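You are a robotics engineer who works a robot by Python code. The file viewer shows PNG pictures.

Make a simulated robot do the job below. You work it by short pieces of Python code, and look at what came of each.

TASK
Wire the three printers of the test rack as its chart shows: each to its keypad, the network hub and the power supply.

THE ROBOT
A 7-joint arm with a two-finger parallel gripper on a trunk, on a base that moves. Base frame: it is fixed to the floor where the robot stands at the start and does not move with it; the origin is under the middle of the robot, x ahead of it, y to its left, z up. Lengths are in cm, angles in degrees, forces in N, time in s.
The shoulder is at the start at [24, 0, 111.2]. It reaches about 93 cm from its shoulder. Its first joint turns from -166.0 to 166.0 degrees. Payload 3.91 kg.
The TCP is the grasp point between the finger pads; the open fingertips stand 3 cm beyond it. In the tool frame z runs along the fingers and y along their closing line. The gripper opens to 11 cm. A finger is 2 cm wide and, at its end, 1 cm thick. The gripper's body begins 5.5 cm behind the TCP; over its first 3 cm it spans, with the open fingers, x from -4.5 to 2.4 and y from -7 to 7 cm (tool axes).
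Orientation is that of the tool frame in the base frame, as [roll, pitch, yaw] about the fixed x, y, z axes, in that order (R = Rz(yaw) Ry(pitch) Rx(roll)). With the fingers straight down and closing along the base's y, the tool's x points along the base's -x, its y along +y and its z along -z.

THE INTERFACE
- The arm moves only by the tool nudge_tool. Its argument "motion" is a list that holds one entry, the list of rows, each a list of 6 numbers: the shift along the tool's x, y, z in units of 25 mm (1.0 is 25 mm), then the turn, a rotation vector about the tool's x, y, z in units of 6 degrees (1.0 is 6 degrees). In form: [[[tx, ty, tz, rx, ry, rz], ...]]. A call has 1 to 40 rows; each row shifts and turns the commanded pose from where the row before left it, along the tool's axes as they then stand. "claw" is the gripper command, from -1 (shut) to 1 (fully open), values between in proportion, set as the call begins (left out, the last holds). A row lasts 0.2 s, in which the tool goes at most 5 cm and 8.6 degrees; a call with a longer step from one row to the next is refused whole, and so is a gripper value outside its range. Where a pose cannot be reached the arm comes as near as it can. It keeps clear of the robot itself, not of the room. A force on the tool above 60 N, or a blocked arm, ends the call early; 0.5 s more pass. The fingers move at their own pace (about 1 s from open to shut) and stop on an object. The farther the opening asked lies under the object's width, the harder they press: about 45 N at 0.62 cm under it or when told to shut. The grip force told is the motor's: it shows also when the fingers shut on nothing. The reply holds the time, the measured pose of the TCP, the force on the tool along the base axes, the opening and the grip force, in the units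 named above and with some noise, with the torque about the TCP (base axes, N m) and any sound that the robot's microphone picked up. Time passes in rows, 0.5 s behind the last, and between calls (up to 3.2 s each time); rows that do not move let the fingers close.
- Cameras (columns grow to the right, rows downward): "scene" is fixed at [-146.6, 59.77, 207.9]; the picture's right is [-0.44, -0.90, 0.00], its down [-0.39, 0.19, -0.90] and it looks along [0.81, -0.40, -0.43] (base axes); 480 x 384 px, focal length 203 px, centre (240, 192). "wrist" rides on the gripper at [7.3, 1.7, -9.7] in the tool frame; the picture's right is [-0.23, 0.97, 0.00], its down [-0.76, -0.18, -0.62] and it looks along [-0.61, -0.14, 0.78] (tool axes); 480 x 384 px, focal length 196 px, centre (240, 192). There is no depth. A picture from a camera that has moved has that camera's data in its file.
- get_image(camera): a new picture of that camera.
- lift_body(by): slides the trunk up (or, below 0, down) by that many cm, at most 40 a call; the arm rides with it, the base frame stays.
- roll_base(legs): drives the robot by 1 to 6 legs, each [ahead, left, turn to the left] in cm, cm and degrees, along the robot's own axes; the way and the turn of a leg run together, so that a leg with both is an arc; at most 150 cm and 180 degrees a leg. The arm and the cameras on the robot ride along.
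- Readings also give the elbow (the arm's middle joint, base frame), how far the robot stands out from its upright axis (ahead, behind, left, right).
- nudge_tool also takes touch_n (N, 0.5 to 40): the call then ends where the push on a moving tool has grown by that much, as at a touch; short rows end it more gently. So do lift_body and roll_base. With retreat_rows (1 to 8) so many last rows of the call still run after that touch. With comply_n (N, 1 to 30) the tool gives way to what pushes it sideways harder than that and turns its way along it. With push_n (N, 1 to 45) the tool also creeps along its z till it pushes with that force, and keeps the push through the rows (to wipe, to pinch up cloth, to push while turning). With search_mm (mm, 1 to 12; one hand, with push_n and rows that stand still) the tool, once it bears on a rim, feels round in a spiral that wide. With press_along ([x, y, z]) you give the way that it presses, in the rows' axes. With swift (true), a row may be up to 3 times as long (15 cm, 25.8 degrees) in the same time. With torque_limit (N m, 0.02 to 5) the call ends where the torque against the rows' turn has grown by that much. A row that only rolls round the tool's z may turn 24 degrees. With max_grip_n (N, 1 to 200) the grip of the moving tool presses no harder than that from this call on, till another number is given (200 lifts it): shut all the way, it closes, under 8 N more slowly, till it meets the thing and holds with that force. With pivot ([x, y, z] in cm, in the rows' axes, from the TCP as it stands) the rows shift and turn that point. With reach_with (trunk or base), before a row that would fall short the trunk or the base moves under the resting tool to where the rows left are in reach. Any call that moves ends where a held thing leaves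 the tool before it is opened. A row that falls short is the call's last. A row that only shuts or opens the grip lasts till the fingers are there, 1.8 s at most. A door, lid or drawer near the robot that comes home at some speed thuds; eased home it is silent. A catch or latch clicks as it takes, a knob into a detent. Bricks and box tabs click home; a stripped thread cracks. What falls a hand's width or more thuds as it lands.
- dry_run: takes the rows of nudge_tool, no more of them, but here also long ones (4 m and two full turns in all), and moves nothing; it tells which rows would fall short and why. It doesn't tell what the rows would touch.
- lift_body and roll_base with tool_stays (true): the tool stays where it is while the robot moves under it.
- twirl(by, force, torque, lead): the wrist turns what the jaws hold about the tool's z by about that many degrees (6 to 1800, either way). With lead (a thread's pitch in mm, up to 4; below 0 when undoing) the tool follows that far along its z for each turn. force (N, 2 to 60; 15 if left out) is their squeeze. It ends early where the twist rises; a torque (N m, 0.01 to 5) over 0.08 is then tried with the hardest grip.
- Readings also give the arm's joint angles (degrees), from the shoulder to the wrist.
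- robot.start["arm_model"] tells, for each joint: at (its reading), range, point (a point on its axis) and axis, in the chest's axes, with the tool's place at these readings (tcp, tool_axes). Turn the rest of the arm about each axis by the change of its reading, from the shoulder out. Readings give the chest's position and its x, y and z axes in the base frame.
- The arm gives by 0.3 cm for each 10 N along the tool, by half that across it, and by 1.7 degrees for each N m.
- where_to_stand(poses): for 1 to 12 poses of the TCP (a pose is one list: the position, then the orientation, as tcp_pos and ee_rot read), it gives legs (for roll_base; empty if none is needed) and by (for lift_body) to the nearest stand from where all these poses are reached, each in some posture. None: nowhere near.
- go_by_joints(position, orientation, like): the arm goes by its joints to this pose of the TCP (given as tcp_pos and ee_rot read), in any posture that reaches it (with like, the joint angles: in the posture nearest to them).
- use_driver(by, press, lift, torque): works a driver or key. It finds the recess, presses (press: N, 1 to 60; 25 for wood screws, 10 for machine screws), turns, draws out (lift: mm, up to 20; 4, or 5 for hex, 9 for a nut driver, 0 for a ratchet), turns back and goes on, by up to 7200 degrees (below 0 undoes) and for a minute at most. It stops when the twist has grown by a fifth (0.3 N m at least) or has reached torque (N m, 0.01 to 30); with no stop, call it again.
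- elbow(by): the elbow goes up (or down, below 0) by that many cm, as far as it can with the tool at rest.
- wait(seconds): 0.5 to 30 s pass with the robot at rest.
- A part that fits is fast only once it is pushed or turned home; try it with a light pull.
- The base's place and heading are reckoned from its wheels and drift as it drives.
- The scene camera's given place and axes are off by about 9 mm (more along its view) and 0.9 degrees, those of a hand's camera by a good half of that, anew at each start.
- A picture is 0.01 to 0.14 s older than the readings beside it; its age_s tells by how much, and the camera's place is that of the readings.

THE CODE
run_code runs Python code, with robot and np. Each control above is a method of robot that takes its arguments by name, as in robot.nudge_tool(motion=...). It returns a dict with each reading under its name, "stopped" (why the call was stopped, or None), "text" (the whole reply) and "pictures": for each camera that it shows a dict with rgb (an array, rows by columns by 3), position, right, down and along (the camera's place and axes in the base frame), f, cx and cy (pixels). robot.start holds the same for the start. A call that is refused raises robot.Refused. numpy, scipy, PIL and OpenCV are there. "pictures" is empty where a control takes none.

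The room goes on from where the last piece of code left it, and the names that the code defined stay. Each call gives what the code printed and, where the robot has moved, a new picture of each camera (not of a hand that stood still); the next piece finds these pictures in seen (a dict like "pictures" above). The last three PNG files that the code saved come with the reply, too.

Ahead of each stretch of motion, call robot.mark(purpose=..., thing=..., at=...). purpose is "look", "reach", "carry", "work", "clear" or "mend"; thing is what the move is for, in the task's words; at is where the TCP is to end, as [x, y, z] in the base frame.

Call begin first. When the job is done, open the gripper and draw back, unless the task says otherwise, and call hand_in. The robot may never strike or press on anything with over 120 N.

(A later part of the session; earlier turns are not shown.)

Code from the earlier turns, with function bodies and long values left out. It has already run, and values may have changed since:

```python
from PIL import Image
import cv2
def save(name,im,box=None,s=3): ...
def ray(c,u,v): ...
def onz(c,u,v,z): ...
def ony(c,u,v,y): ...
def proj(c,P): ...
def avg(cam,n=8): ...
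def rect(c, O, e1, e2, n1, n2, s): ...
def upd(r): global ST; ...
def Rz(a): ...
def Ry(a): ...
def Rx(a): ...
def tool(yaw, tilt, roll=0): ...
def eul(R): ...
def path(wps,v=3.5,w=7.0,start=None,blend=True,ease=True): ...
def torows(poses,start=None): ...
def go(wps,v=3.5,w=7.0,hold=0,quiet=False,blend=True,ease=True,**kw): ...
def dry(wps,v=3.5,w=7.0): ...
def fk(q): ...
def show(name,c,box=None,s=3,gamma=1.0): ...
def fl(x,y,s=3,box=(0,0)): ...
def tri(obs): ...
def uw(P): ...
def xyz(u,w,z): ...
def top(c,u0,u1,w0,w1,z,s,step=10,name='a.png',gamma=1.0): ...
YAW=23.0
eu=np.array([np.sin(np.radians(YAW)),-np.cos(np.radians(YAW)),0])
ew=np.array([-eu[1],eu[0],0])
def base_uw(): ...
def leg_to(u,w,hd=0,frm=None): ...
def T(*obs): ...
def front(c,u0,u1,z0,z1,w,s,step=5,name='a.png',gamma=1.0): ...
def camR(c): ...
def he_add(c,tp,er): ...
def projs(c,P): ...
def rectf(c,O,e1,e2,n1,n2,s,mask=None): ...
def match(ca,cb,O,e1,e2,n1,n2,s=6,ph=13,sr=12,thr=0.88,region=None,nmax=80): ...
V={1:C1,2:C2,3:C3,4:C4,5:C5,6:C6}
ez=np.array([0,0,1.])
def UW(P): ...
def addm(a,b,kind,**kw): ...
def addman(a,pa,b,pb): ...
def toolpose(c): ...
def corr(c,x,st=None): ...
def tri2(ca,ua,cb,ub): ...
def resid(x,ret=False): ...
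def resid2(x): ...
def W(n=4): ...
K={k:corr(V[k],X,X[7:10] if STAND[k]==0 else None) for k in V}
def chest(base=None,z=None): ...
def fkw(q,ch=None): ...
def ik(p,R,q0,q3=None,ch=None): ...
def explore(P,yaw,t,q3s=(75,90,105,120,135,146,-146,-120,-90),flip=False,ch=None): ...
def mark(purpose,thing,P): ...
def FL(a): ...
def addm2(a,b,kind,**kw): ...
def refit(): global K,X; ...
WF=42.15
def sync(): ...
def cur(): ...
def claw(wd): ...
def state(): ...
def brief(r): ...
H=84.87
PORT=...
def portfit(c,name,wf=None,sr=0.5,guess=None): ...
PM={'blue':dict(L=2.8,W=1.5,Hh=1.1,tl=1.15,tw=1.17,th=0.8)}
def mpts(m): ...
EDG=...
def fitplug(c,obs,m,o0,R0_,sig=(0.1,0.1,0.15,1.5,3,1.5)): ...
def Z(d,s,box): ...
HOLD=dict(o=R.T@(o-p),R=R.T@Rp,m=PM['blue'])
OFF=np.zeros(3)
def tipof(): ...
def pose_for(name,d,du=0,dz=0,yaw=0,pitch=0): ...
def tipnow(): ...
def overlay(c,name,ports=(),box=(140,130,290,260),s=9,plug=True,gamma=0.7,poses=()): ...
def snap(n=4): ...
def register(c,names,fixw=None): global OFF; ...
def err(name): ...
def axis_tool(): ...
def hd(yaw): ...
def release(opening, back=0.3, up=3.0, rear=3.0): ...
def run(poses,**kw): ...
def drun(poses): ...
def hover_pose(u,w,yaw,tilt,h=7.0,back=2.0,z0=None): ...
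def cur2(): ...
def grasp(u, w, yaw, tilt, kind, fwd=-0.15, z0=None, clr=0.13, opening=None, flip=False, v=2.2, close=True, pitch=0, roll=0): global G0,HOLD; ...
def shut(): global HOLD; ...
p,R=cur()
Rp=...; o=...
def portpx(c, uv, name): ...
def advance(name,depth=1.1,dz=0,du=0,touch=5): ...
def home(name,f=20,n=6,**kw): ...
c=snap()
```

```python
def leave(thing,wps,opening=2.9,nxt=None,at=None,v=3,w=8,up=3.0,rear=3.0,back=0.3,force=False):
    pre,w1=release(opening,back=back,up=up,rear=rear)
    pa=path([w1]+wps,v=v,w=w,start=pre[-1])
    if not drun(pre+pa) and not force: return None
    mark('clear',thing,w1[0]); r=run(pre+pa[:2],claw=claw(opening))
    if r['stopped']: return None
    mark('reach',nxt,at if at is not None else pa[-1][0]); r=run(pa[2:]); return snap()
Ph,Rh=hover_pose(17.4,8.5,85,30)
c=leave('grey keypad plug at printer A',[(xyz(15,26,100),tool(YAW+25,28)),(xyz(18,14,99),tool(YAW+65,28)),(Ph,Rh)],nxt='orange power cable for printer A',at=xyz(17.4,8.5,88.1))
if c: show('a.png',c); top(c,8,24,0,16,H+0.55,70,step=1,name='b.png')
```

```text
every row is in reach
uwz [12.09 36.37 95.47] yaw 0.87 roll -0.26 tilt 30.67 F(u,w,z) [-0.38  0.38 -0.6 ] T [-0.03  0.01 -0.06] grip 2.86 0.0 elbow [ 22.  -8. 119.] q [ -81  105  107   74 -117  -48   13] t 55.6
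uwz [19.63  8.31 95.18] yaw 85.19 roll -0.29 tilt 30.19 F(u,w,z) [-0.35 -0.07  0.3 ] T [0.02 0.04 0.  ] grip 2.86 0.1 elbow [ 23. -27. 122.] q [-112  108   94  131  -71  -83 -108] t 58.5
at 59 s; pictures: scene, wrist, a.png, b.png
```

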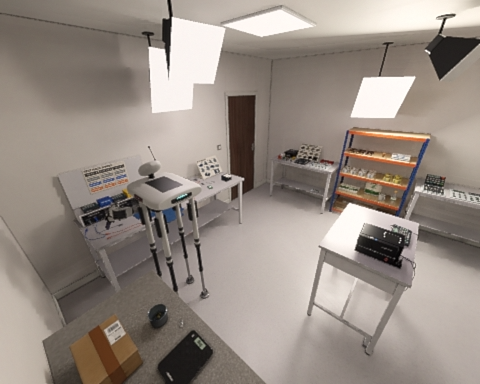

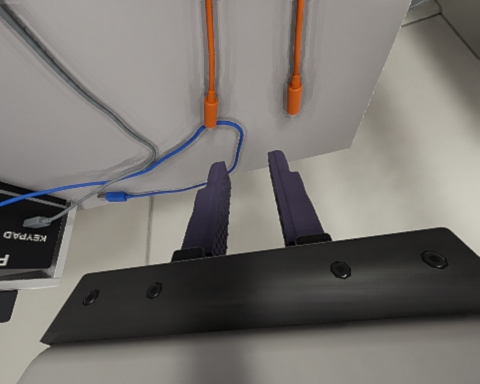

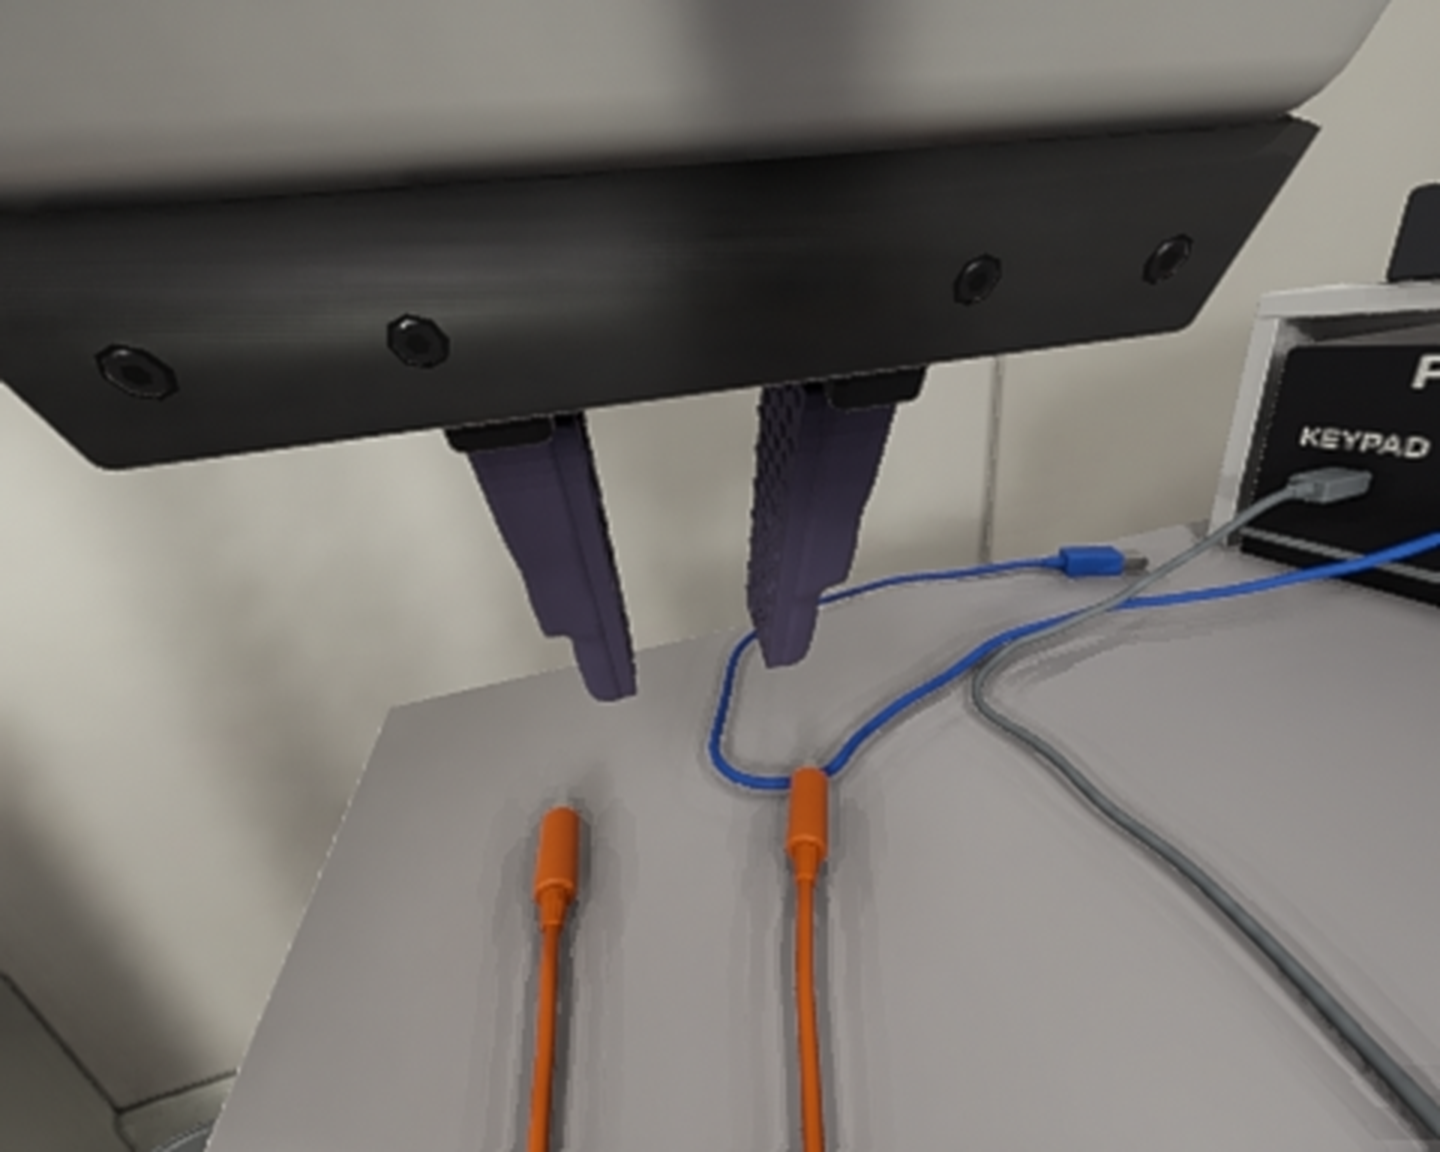

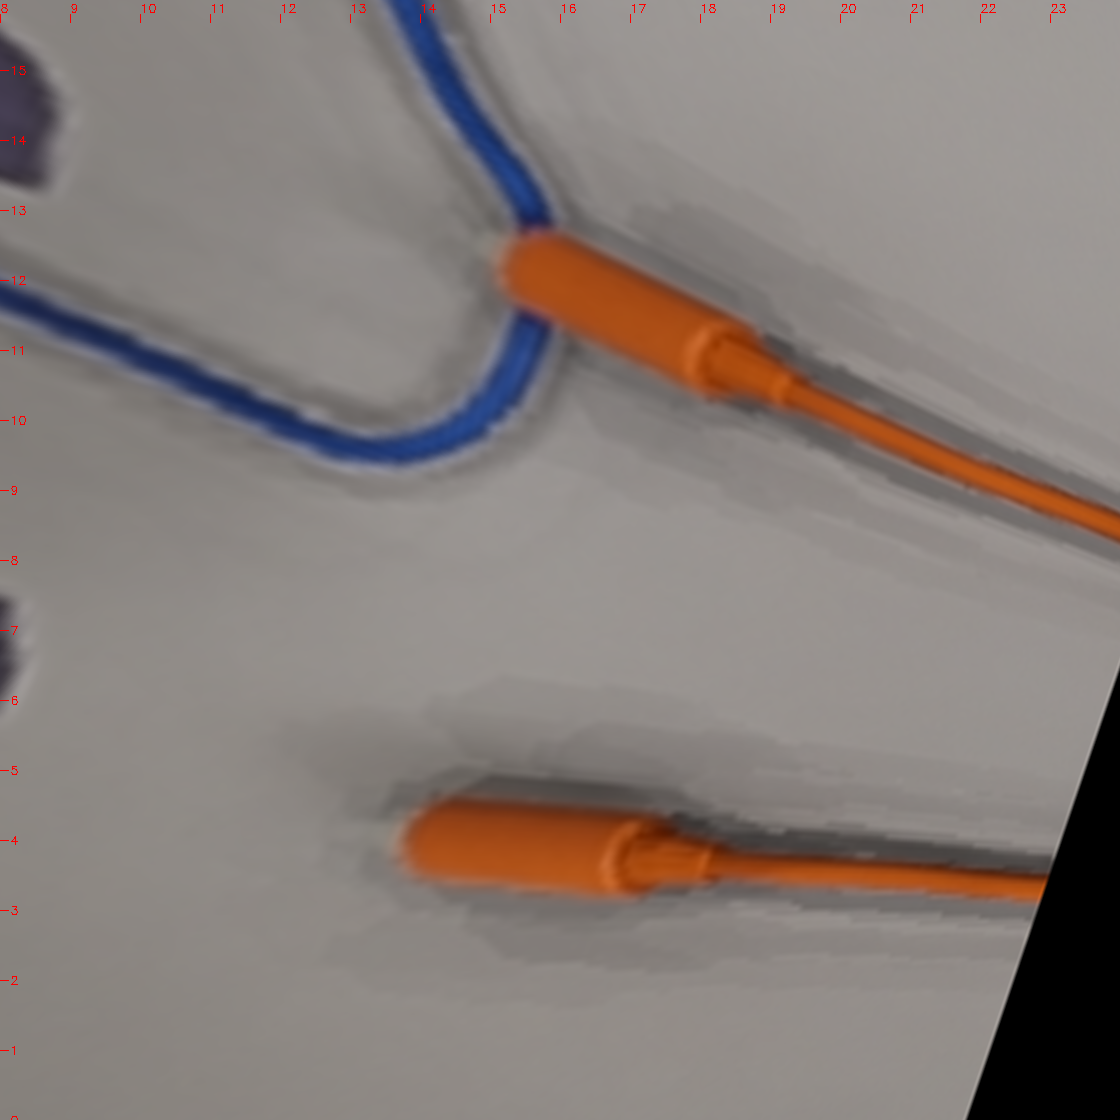

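```python
PM['orange']=dict(L=2.65,W=1.1,Hh=1.1,tl=0.95,tw=0.55,th=0.55,round=True)
_mp=mpts
def mpts(m):
    d=_mp(m); r=m['Hh']/2; L=m['L']
    d.update(TF=(L,0,r),TR=(0,0,r),BR=(0,0,-r),RL=(0,m['W']/2,0),RR=(0,-m['W']/2,0),tT=(L+m['tl'],0,m['th']/2),FL=(L,m['W']/2,0),FR=(L,-m['W']/2,0)); return d
def wire(m):
    if not m.get('round'):
        mp=mpts(m); return [(np.array(mp[a]),np.array(mp[b])) for a,b in EDG]
    S=[]; a=np.linspace(0,2*np.pi,25)
    for x,r in((0,m['W']/2),(m['L'],m['W']/2),(m['L']+m['tl'],m['tw']/2)):
        P=np.c_[np.full(25,x),r*np.cos(a),r*np.sin(a)]; S+=list(zip(P[:-1],P[1:]))
    for sg in(1,-1): S.append((np.array([0,sg*m['W']/2,0]),np.array([m['L'],sg*m['W']/2,0])))
    return S
def overlay(c,name,ports=(),box=(185,150,285,250),s=10,plug=True,gamma=0.7,poses=()):
    im=np.asarray(c['rgb'],float)[::-1,::-1]; im=(255*(im/255)**gamma).clip(0,255)[box[1]:box[3],box[0]:box[2]].astype(np.uint8)
    im=np.array(Image.fromarray(im).resize((im.shape[1]*s,im.shape[0]*s),Image.LANCZOS))
    def px(P):
        u,v=proj(c,P); return (int(round((480-u-box[0])*s)),int(round((384-v-box[1])*s)))
    L=list(poses)
    if plug:
        p,R=toolpose(V[c['id']]); L.append((p+R@HOLD['o'],R@HOLD['R'],HOLD['m']))
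    for o,Rp,m in L:
        for a,b in wire(m): cv2.line(im,px(o+Rp@a),px(o+Rp@b),(255,255,0),1,cv2.LINE_AA)
    for n in ports:
        u,z=PORT[n]; u+=OFF[0]; z+=OFF[2]; w=WF+OFF[1]
        cv2.line(im,px(xyz(u-.9,w,z)),px(xyz(u+.9,w,z)),(255,0,0),1,cv2.LINE_AA); cv2.line(im,px(xyz(u,w,z-.7)),px(xyz(u,w,z+.7)),(255,0,0),1,cv2.LINE_AA)
    Image.fromarray(im).save(name)
mark('reach','orange power cable for printer A',xyz(18.4,10.7,88.05))
c=grasp(18.3,10.8,64.5,30,'orange',clr=0.08,pitch=-2)
overlay(c,'a.png',box=(195,175,275,255),s=13)
```

```text
uwz [18.37 10.54 88.  ] yaw 64.48 roll 0.23 tilt 29.84 F(u,w,z) [-0.59  0.14  5.1 ] T [0.09 0.05 0.03] grip 2.84 0.1 elbow [ 22. -28. 117.] q [-112  102  104  129  -58  -69  -91] t 60.1
uwz [18.49 10.72 88.19] yaw 64.39 roll 0.02 tilt 30.08 F(u,w,z) [2.09 2.37 5.  ] T [ 0.11 -0.07 -0.07] grip 1.03 44.7 elbow [ 22. -27. 117.] q [-112  101  104  129  -58  -69  -91] t 60.8
   > mean force: [0.6, -0.23, 5.39]
hold [1.21 0.01 2.51]
at 61 s; pictures: scene, wrist, a.png
```

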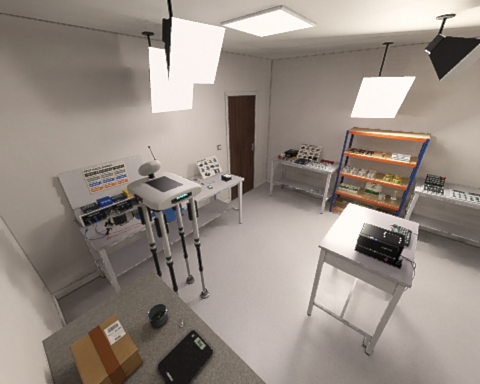

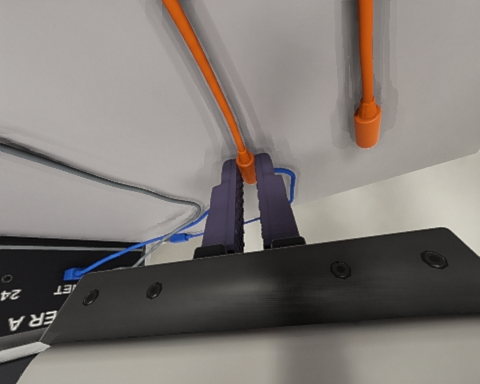

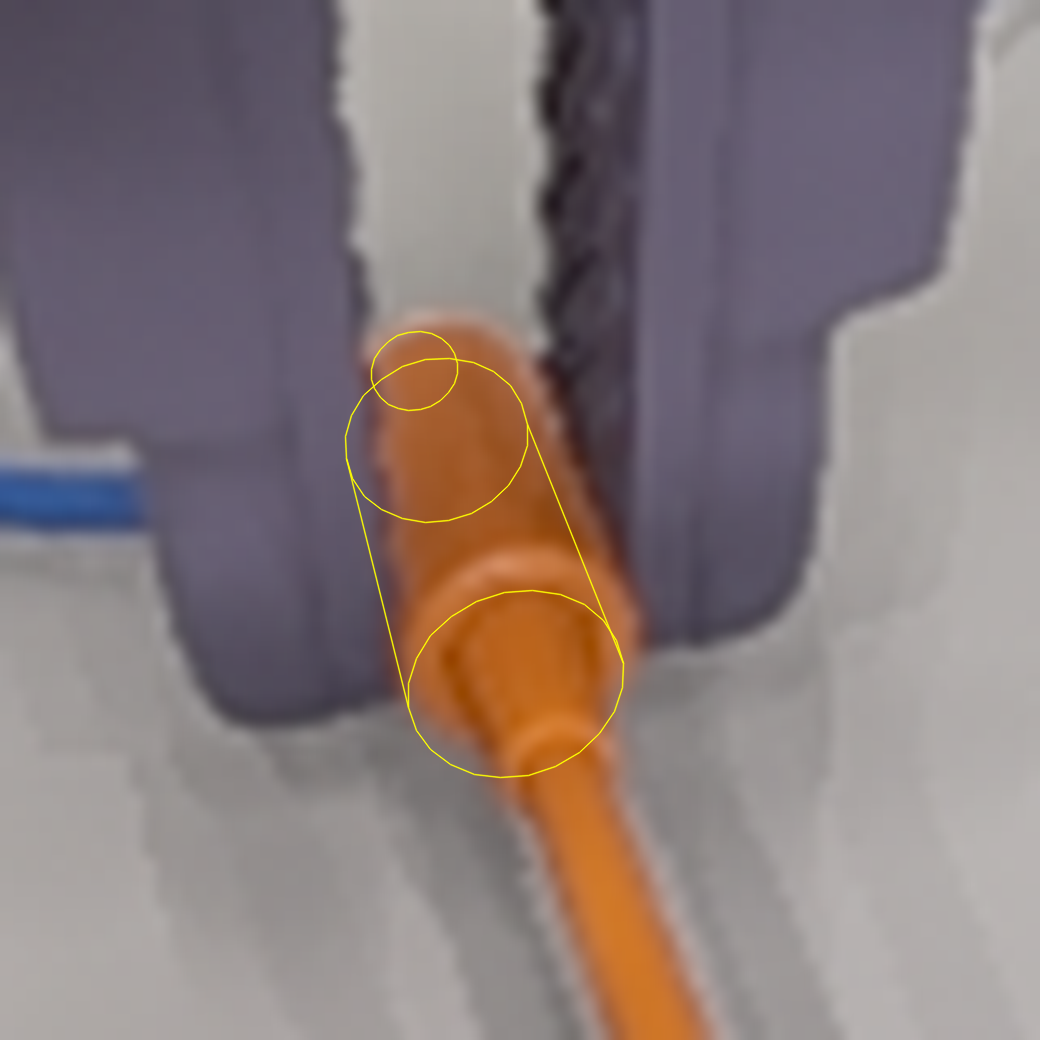

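```python
PM['orange'].update(W=1.15,Hh=1.15)
def refit_hold(c,d,s,box,sig=(0.1,0.15,0.2,0.7,2.0,0.7)):
    p,R=toolpose(V[c['id']])
    o,Rp=fitplug(c,Z(d,s,box),HOLD['m'],p+R@HOLD['o'],R@HOLD['R'],sig=sig); HOLD.update(o=R.T@(o-p),R=R.T@Rp)
    print('hold',HOLD['o'],'tilt for level plug %.1f'%np.degrees(np.arcsin(HOLD['R'][2,0])),'side %.1f'%np.degrees(np.arcsin(HOLD['R'][1,0])))
refit_hold(c,dict(TR=(507,555),RL=(405,668),RR=(632,622),TF=(432,324)),13,(195,175))
p,R=cur(); P1,R1=pose_for('Ap',2.0)
pa=path([(p+3.5*ez+0.5*eu,R),(xyz(22,18,96),tool(YAW+40,30)),(xyz(24.5,29,96),tool(YAW+5,30)),(P1-1.2*ew,R1),(P1,R1)],v=2.8,w=8)
if drun(pa):
    mark('carry','orange power plug to printer A 24 V',pose_for('Ap',-1.0)[0])
    r=run(pa); c=snap(); register(c,['Bk','Bn','Bp']); print(err('Ap')); overlay(c,'a.png',['Ap']); show('b.png',c)
```

```text
fit d(f,l,v,roll,pitch-down,yaw) [ 0.04 -0.05  0.18  0.01  0.09 -0.21] res px [-0.   0.4 -0.2 -0.2  0.  -0.3  0.2  0. ]
hold [ 1.09 -0.04  2.36] tilt for level plug 28.2 side -0.1
every row is in reach
uwz [23.94 36.3  92.27] yaw -0.05 roll -0.15 tilt 27.69 F(u,w,z) [ 0.12  0.28 -0.7 ] T [ 0.   -0.02 -0.03] grip 0.96 44.9 elbow [ 21.  -9. 114.] q [-82  95  96  93 -89 -57 -12] t 64.0
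OFF [-0.07 -0.1   0.07] res px [-0.  0.  0.  0.  0. -0.] ['Bk', 'Bn', 'Bp']
[-0.03 -2.02 -0.31]
at 64 s; pictures: scene, wrist, a.png, b.png
```

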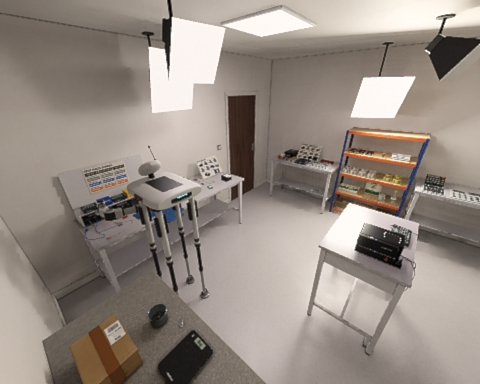

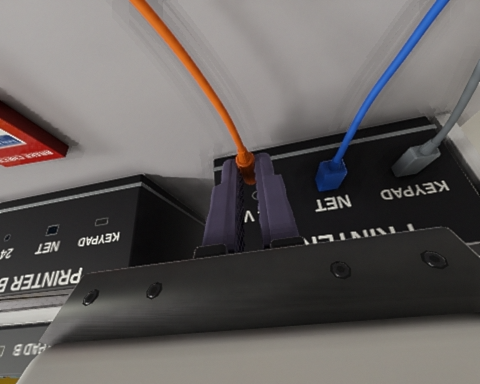

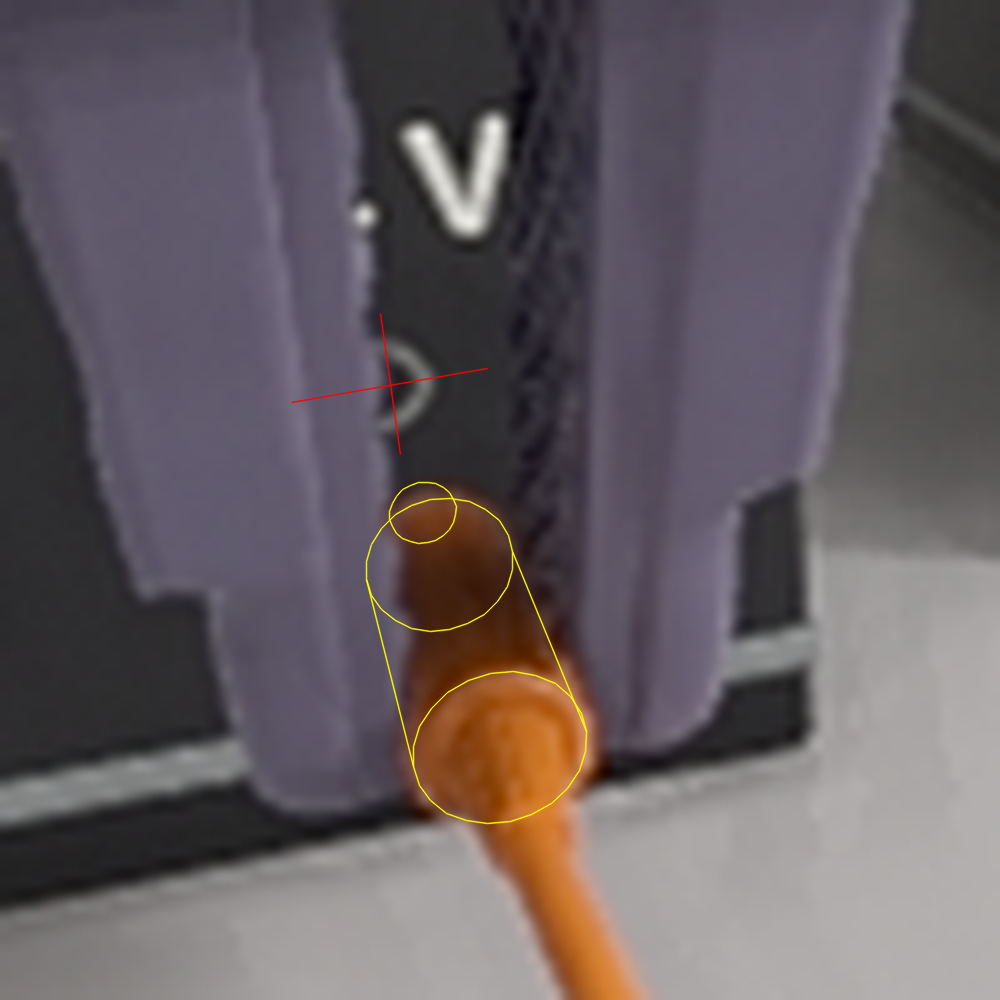

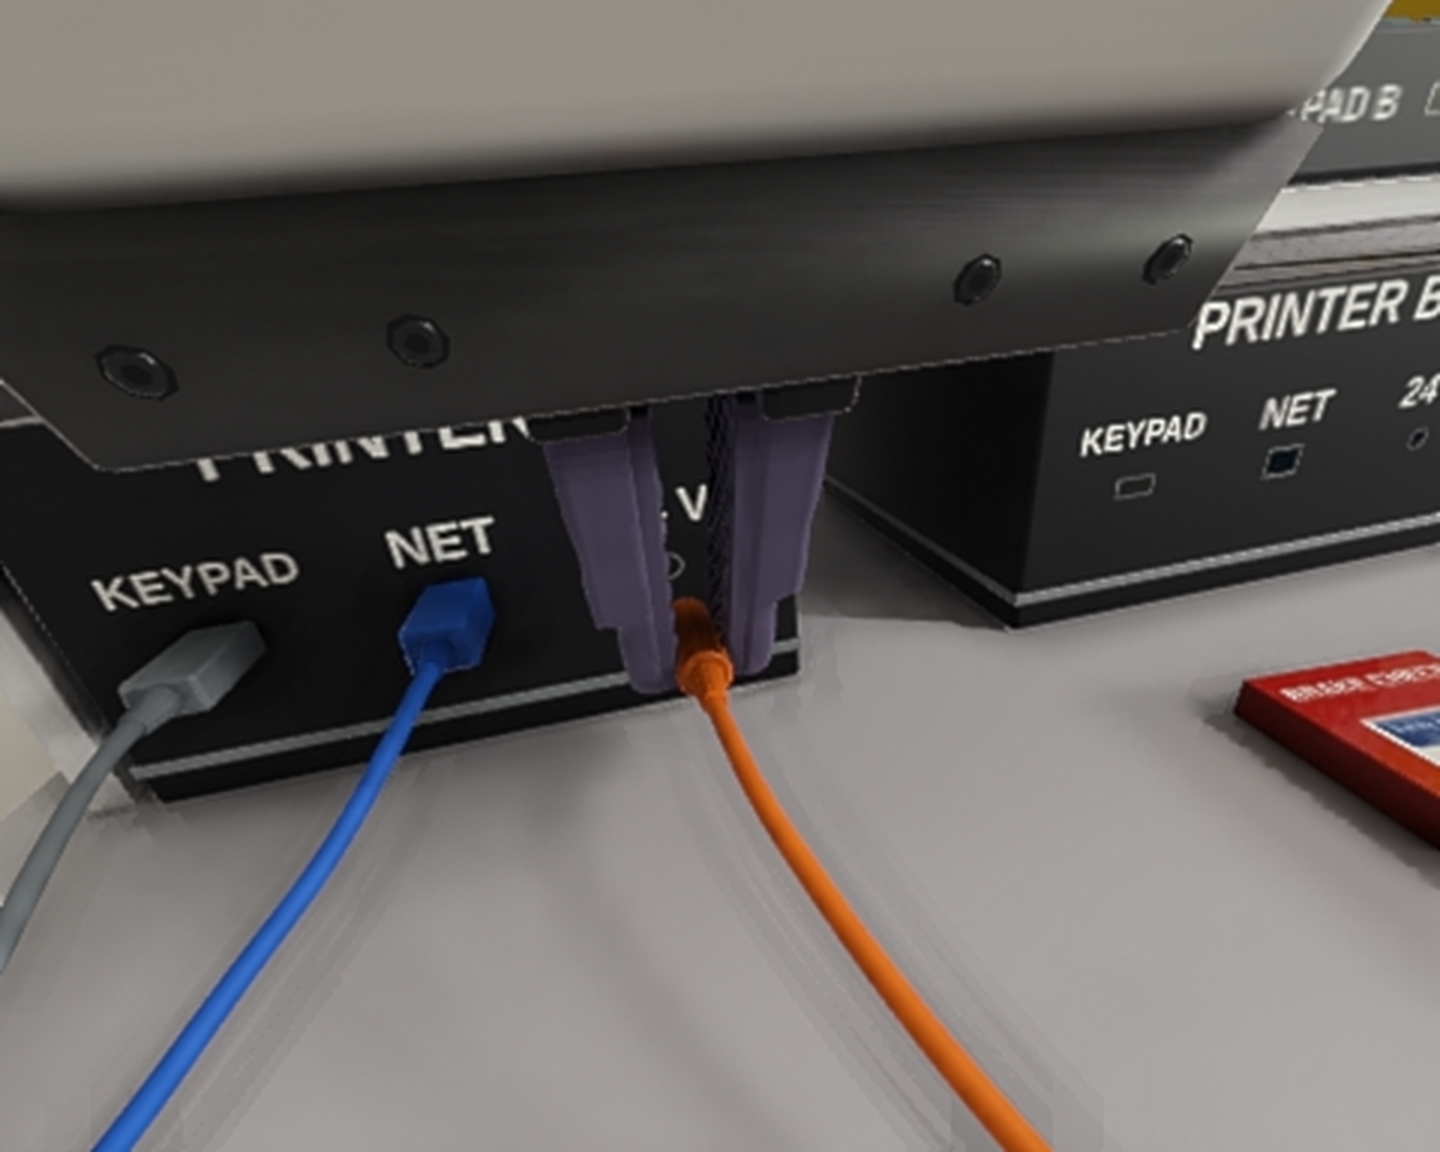

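```python
refit_hold(c,dict(TR=(490,668),RL=(410,765),RR=(591,733),TF=(432,493)),10,(185,150))
portpx(c,fl(386,384,10,(185,150)),'Ap'); print(err('Ap'))
mark('work','orange power plug into printer A 24 V',pose_for('Ap',-1.0)[0])
r=advance('Ap',dz=-0.03)
e=err('Ap')
if e[1]>0.25: r=home('Ap')
c=snap(); register(c,['Bk','Bn','Bp']); print(err('Ap')); overlay(c,'a.png',['Ap'])
```

```text
fit d(f,l,v,roll,pitch-down,yaw) [-0.03 -0.    0.04  0.09 -0.4  -0.15] res px [-0.1 -0.3 -0.3  0.1  0.4  0.3  0.  -0.1]
hold [ 1.1  -0.04  2.31] tilt for level plug 27.8 side -0.3
OFF [-0.1  -0.1   0.09]
[ 0.01 -2.05 -0.26]
uwz [23.91 38.4  92.42] yaw -0.03 roll 0.02 tilt 28.09 F(u,w,z) [ 0.46 -0.2   1.9 ] T [ 0.1  -0.04 -0.04] grip 1.07 44.8 elbow [ 21.  -7. 114.] q [-79  95  96  90 -90 -57 -12] t 66.1
stopped in row 8: the force on the tool  [] err [-0.03  0.06 -0.08]
  weak Bp [51.5  90.46  0.  ]
OFF [-0.16 -0.06  0.03] res px [ 0.  0. -0. -0.] ['Bk', 'Bn']
[ 0.02  0.02 -0.02]
at 66 s; pictures: scene, wrist, a.png
```

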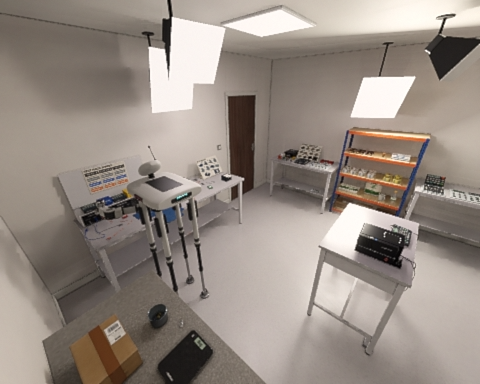

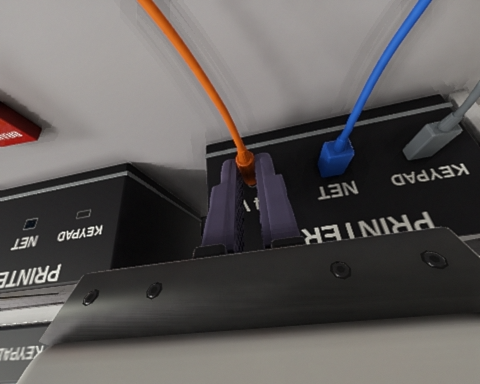

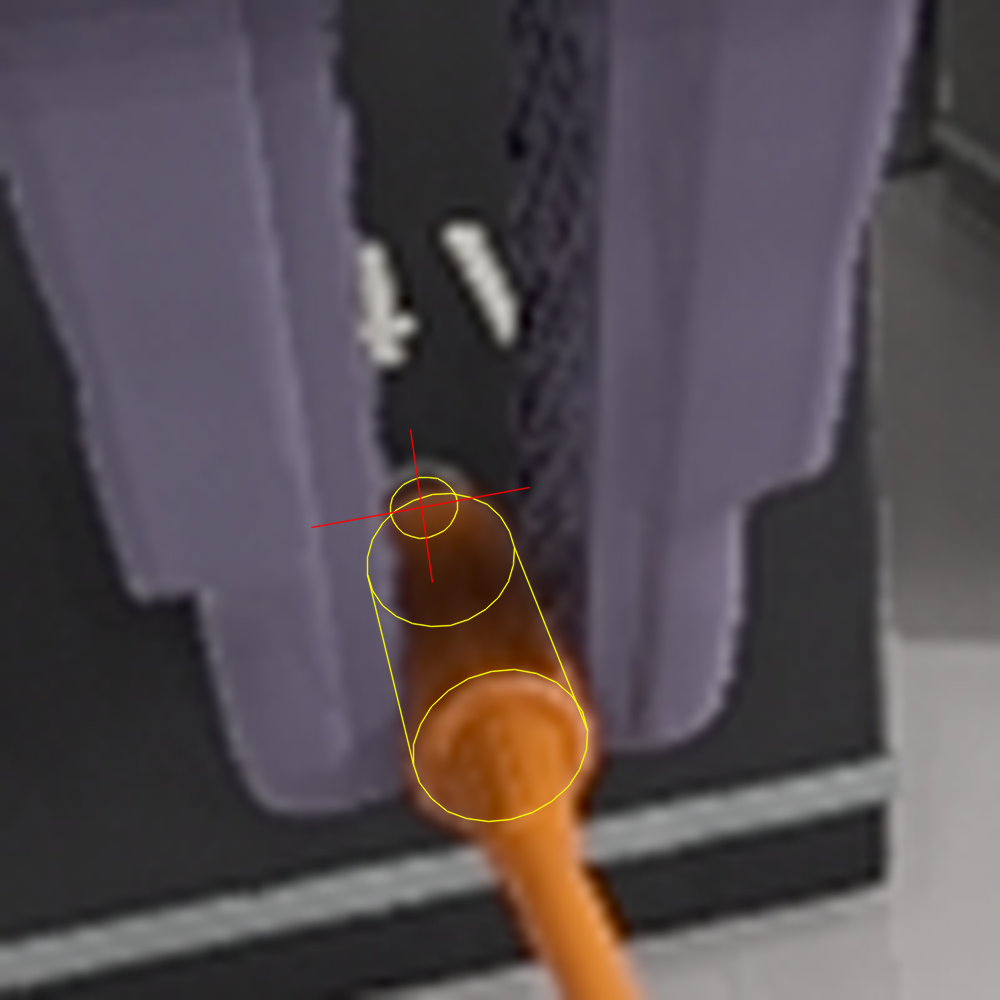

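```python
refit_hold(c,dict(TR=(492,678),RL=(410,772),RR=(591,740),TF=(432,482)),10,(185,150),sig=(0.1,0.1,0.1,0.7,5,0.7)); print(err('Ap'))
a=top(K[1],120,128,38,46,H+0.57,70,step=1,name=None); b=top(K[3],106,114,-1,7,H+0.57,70,step=1,name=None); d=top(K[2],120,128,38,46,H+0.57,70,step=1,name=None)
save('a.png',np.hstack([a,b,d]),None,1)
c8=snap(12); show('b.png',c8,(210,180,250,220),24,gamma=0.55)
```

```text
fit d(f,l,v,roll,pitch-down,yaw) [-0.05  0.01 -0.02  0.1  -3.31 -0.19] res px [-0.  -0.3 -0.3  0.1  0.3  0.3  0.1 -0.1]
hold [ 1.16 -0.03  2.31] tilt for level plug 24.5 side -0.4
[ 0.02 -0.03  0.17]
at 66 s; pictures: a.png, b.png
```

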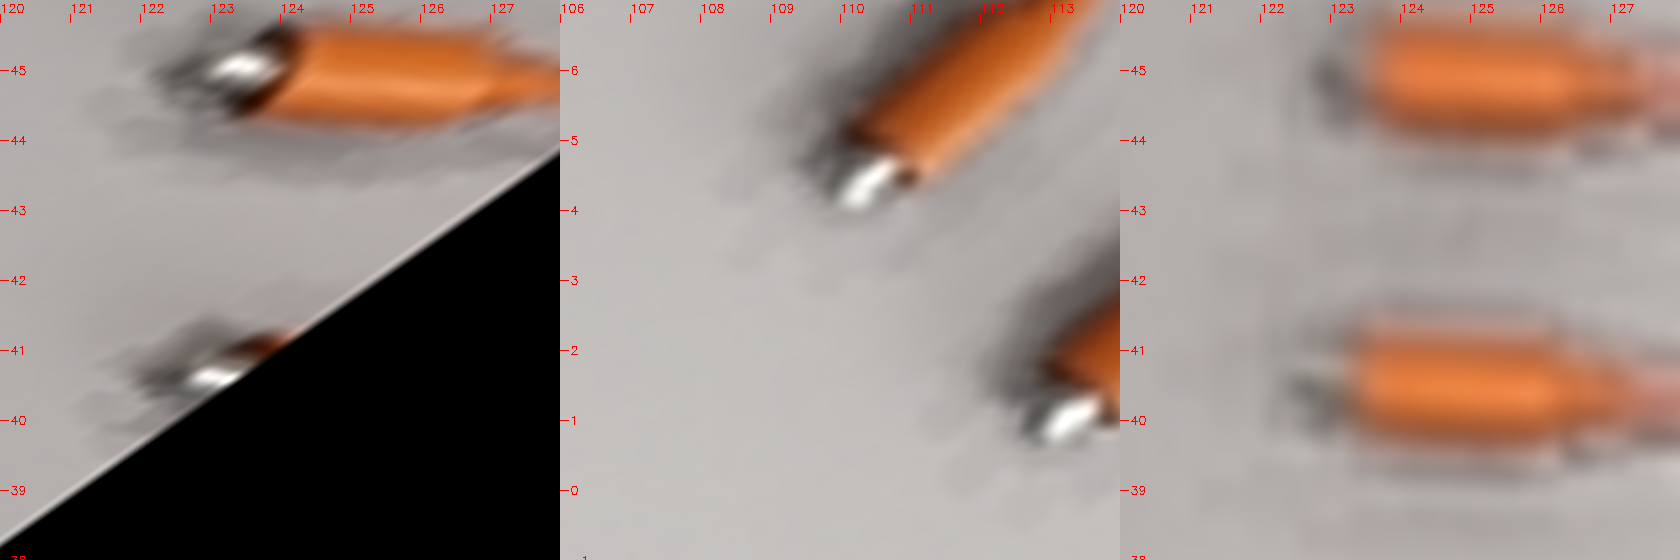

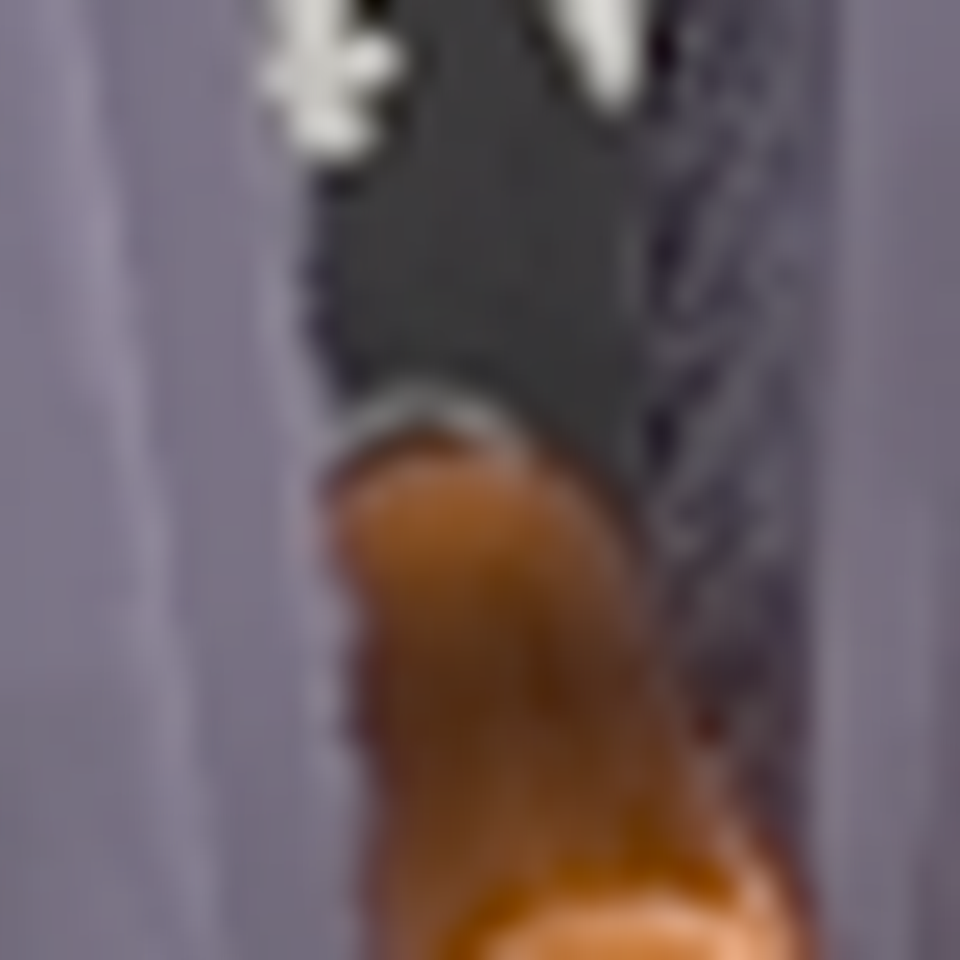

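```python
PM['orange'].update(L=2.8,tl=0.8)
refit_hold(c,dict(TR=(492,678),RL=(410,772),RR=(591,740),TF=(432,485)),10,(185,150),sig=(0.1,0.1,0.1,0.7,5,0.7)); e=err('Ap'); print(e)
P1,R1=pose_for('Ap',-0.2,dz=0.05); P2,_=pose_for('Ap',-1.0,dz=0.05)
pa=path([(P1,R1)],v=0.2,w=1,ease=False,blend=False)+path([(P2,R1)],v=0.2,ease=False,blend=False,start=(P1,R1))
r=upd(robot.nudge_tool(motion=[torows(pa)],touch_n=6)); brief(r); print(err('Ap'))
c=snap(); register(c,['Bk','Bn']); print(err('Ap')); overlay(c,'a.png',['Ap'])
```

```text
fit d(f,l,v,roll,pitch-down,yaw) [-0.02  0.    0.01  0.08  2.11 -0.19] res px [-0.  -0.2 -0.4  0.   0.3  0.2  0.1 -0. ]
hold [ 1.17 -0.03  2.29] tilt for level plug 26.6 side -0.6
[ 0.03 -0.05  0.04]
uwz [23.98 38.84 92.52] yaw 0.41 roll -0.59 tilt 26.65 F(u,w,z) [2.06 1.52 2.5 ] T [ 0.14 -0.03 -0.09] grip 1.07 45.6 elbow [ 22.  -6. 114.] q [-78  95  95  88 -91 -58 -11] t 67.6
   STOPPED stopped in row 5: the force on the tool changed by as much as was asked; the commanded pose now lies on the row's line, as far along as the tool got
   > stopped in row 5: the force on the tool changed by as much as was asked; the commanded pose now lies on the row's line, as far along as the tool got
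[0.11 0.33 0.05]
OFF [-0.1  -0.02  0.05] res px [ 0.   0.1 -0.  -0.1] ['Bk', 'Bn']
[0.04 0.3  0.03]
at 68 s; pictures: scene, wrist, a.png
```

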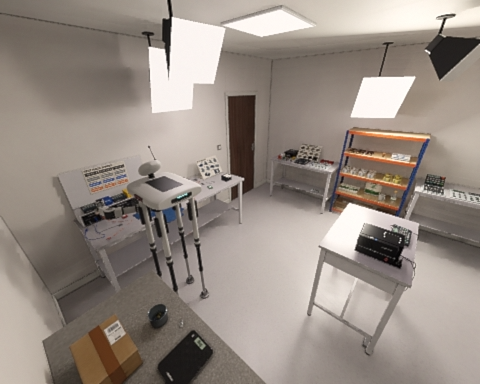

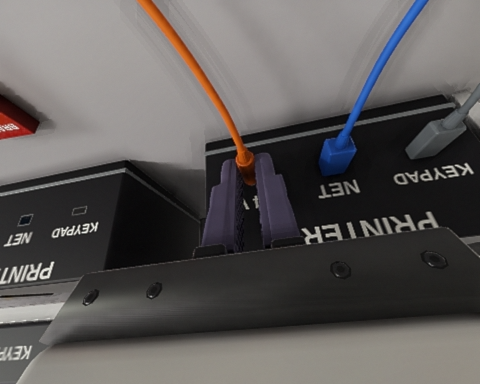

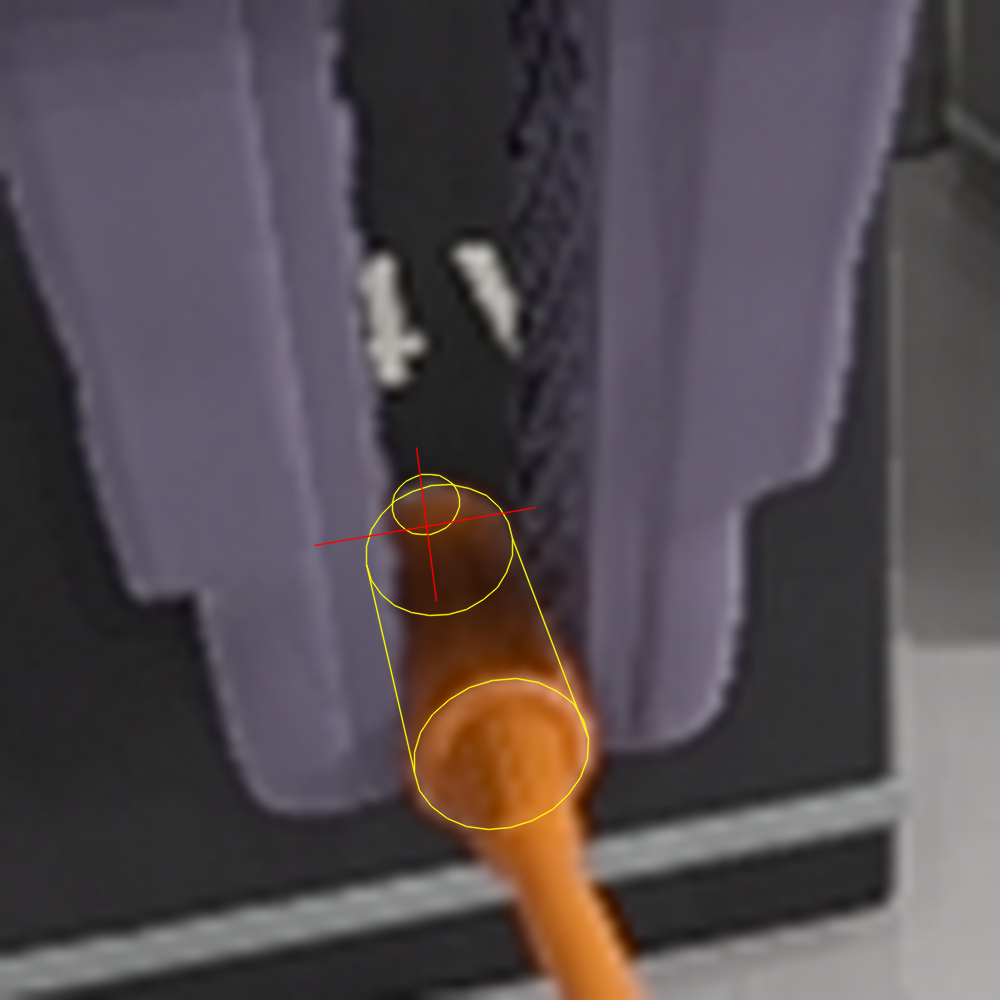

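```python
r=home('Ap',f=18)
c=snap(); register(c,['Bk','Bn']); print(err('Ap')); overlay(c,'a.png',['Ap'])
S=avg('scene',8); top(S,0,60,-6,44,H+0.5,20,step=5,name='b.png');
```

```text
uwz [23.96 39.48 92.46] yaw 0.70 roll -0.78 tilt 25.72 F(u,w,z) [  6.3 -16.9   3.1] T [-0.26 -0.17 -0.18] grip 1.07 44.8 elbow [ 22.  -6. 114.] q [-76  95  95  86 -91 -60 -11] t 69.0
   > mean force: [-7.02, -7.77, 2.98]
   > heard: snap
err [ 0.01  0.89 -0.08]
OFF [-0.14 -0.05 -0.03] res px [-0.   0.1  0.  -0.1] ['Bk', 'Bn']
[ 0.06  0.92 -0.01]
at 69 s; pictures: scene, wrist, a.png, b.png
```

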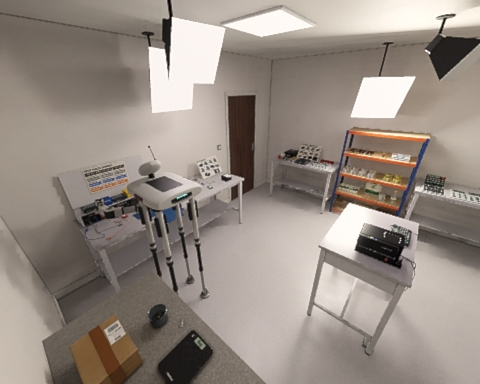

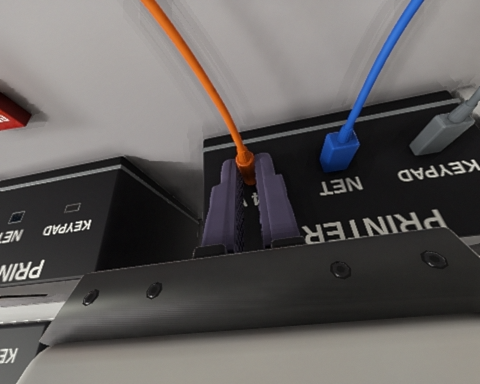

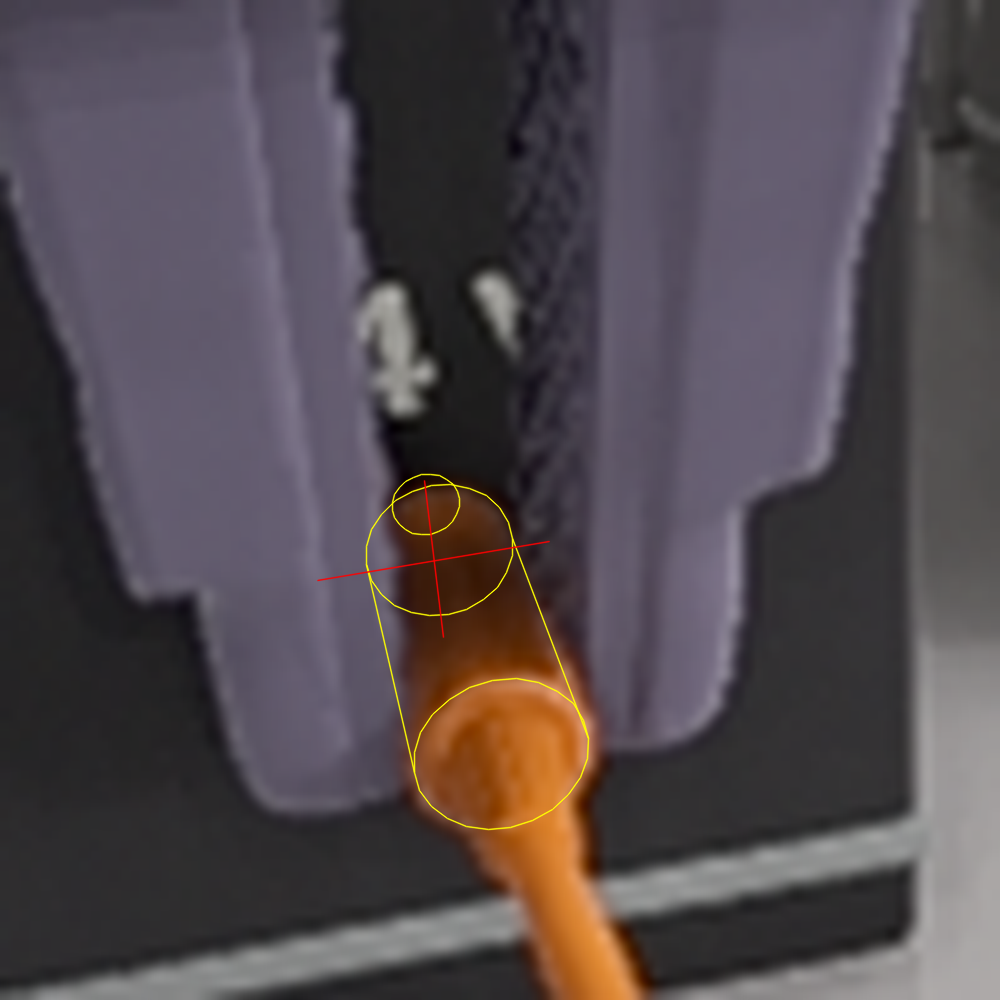

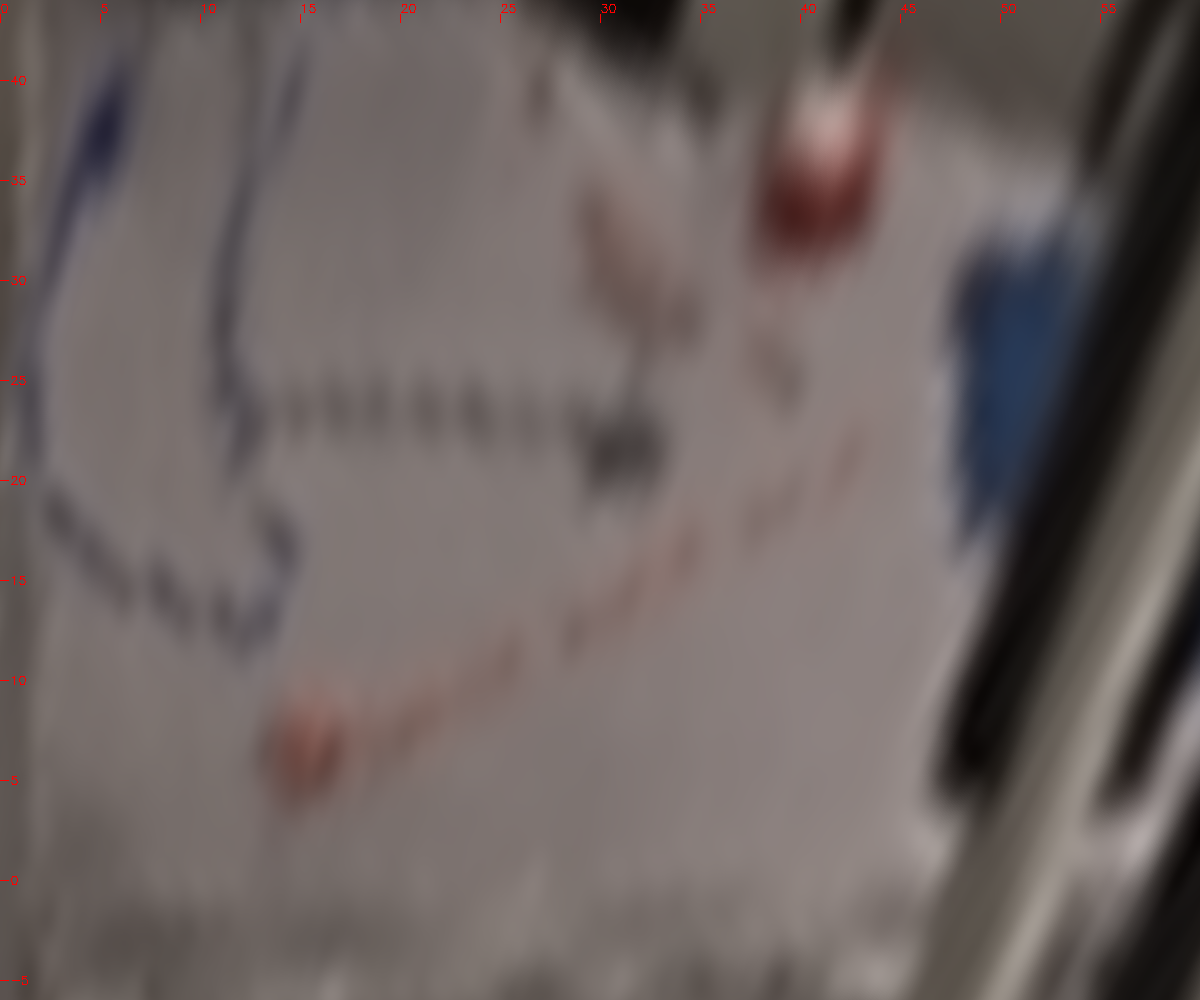

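```python
Ph,Rh=hover_pose(30.5,19,-110,20,h=8,back=1)
c=leave('orange power plug at printer A',[(xyz(26,28,99),tool(YAW-35,22)),(Ph,Rh)],nxt='free plug of the grey keypad cable A',at=xyz(30.5,19,88.1))
if c: show('a.png',c); top(c,22,40,10,28,H+0.9,60,step=1,name='b.png')
```

```text
every row is in reach
uwz [23.97 36.66 95.21] yaw 0.49 roll -0.24 tilt 26.18 F(u,w,z) [ 0.15  1.13 -0.4 ] T [-0.01 -0.03 -0.01] grip 2.93 0.1 elbow [ 21.  -8. 115.] q [-82  97  93  92 -91 -61 -12] t 70.8
uwz [29.62 19.23 96.39] yaw -110.33 roll 0.05 tilt 20.05 F(u,w,z) [0.08 0.18 0.9 ] T [-0.01  0.    0.  ] grip 2.93 0.1 elbow [ 20. -14. 112.] q [ -91   92   84  101 -113  -99   98] t 74.2
at 74 s; pictures: scene, wrist, a.png, b.png
```

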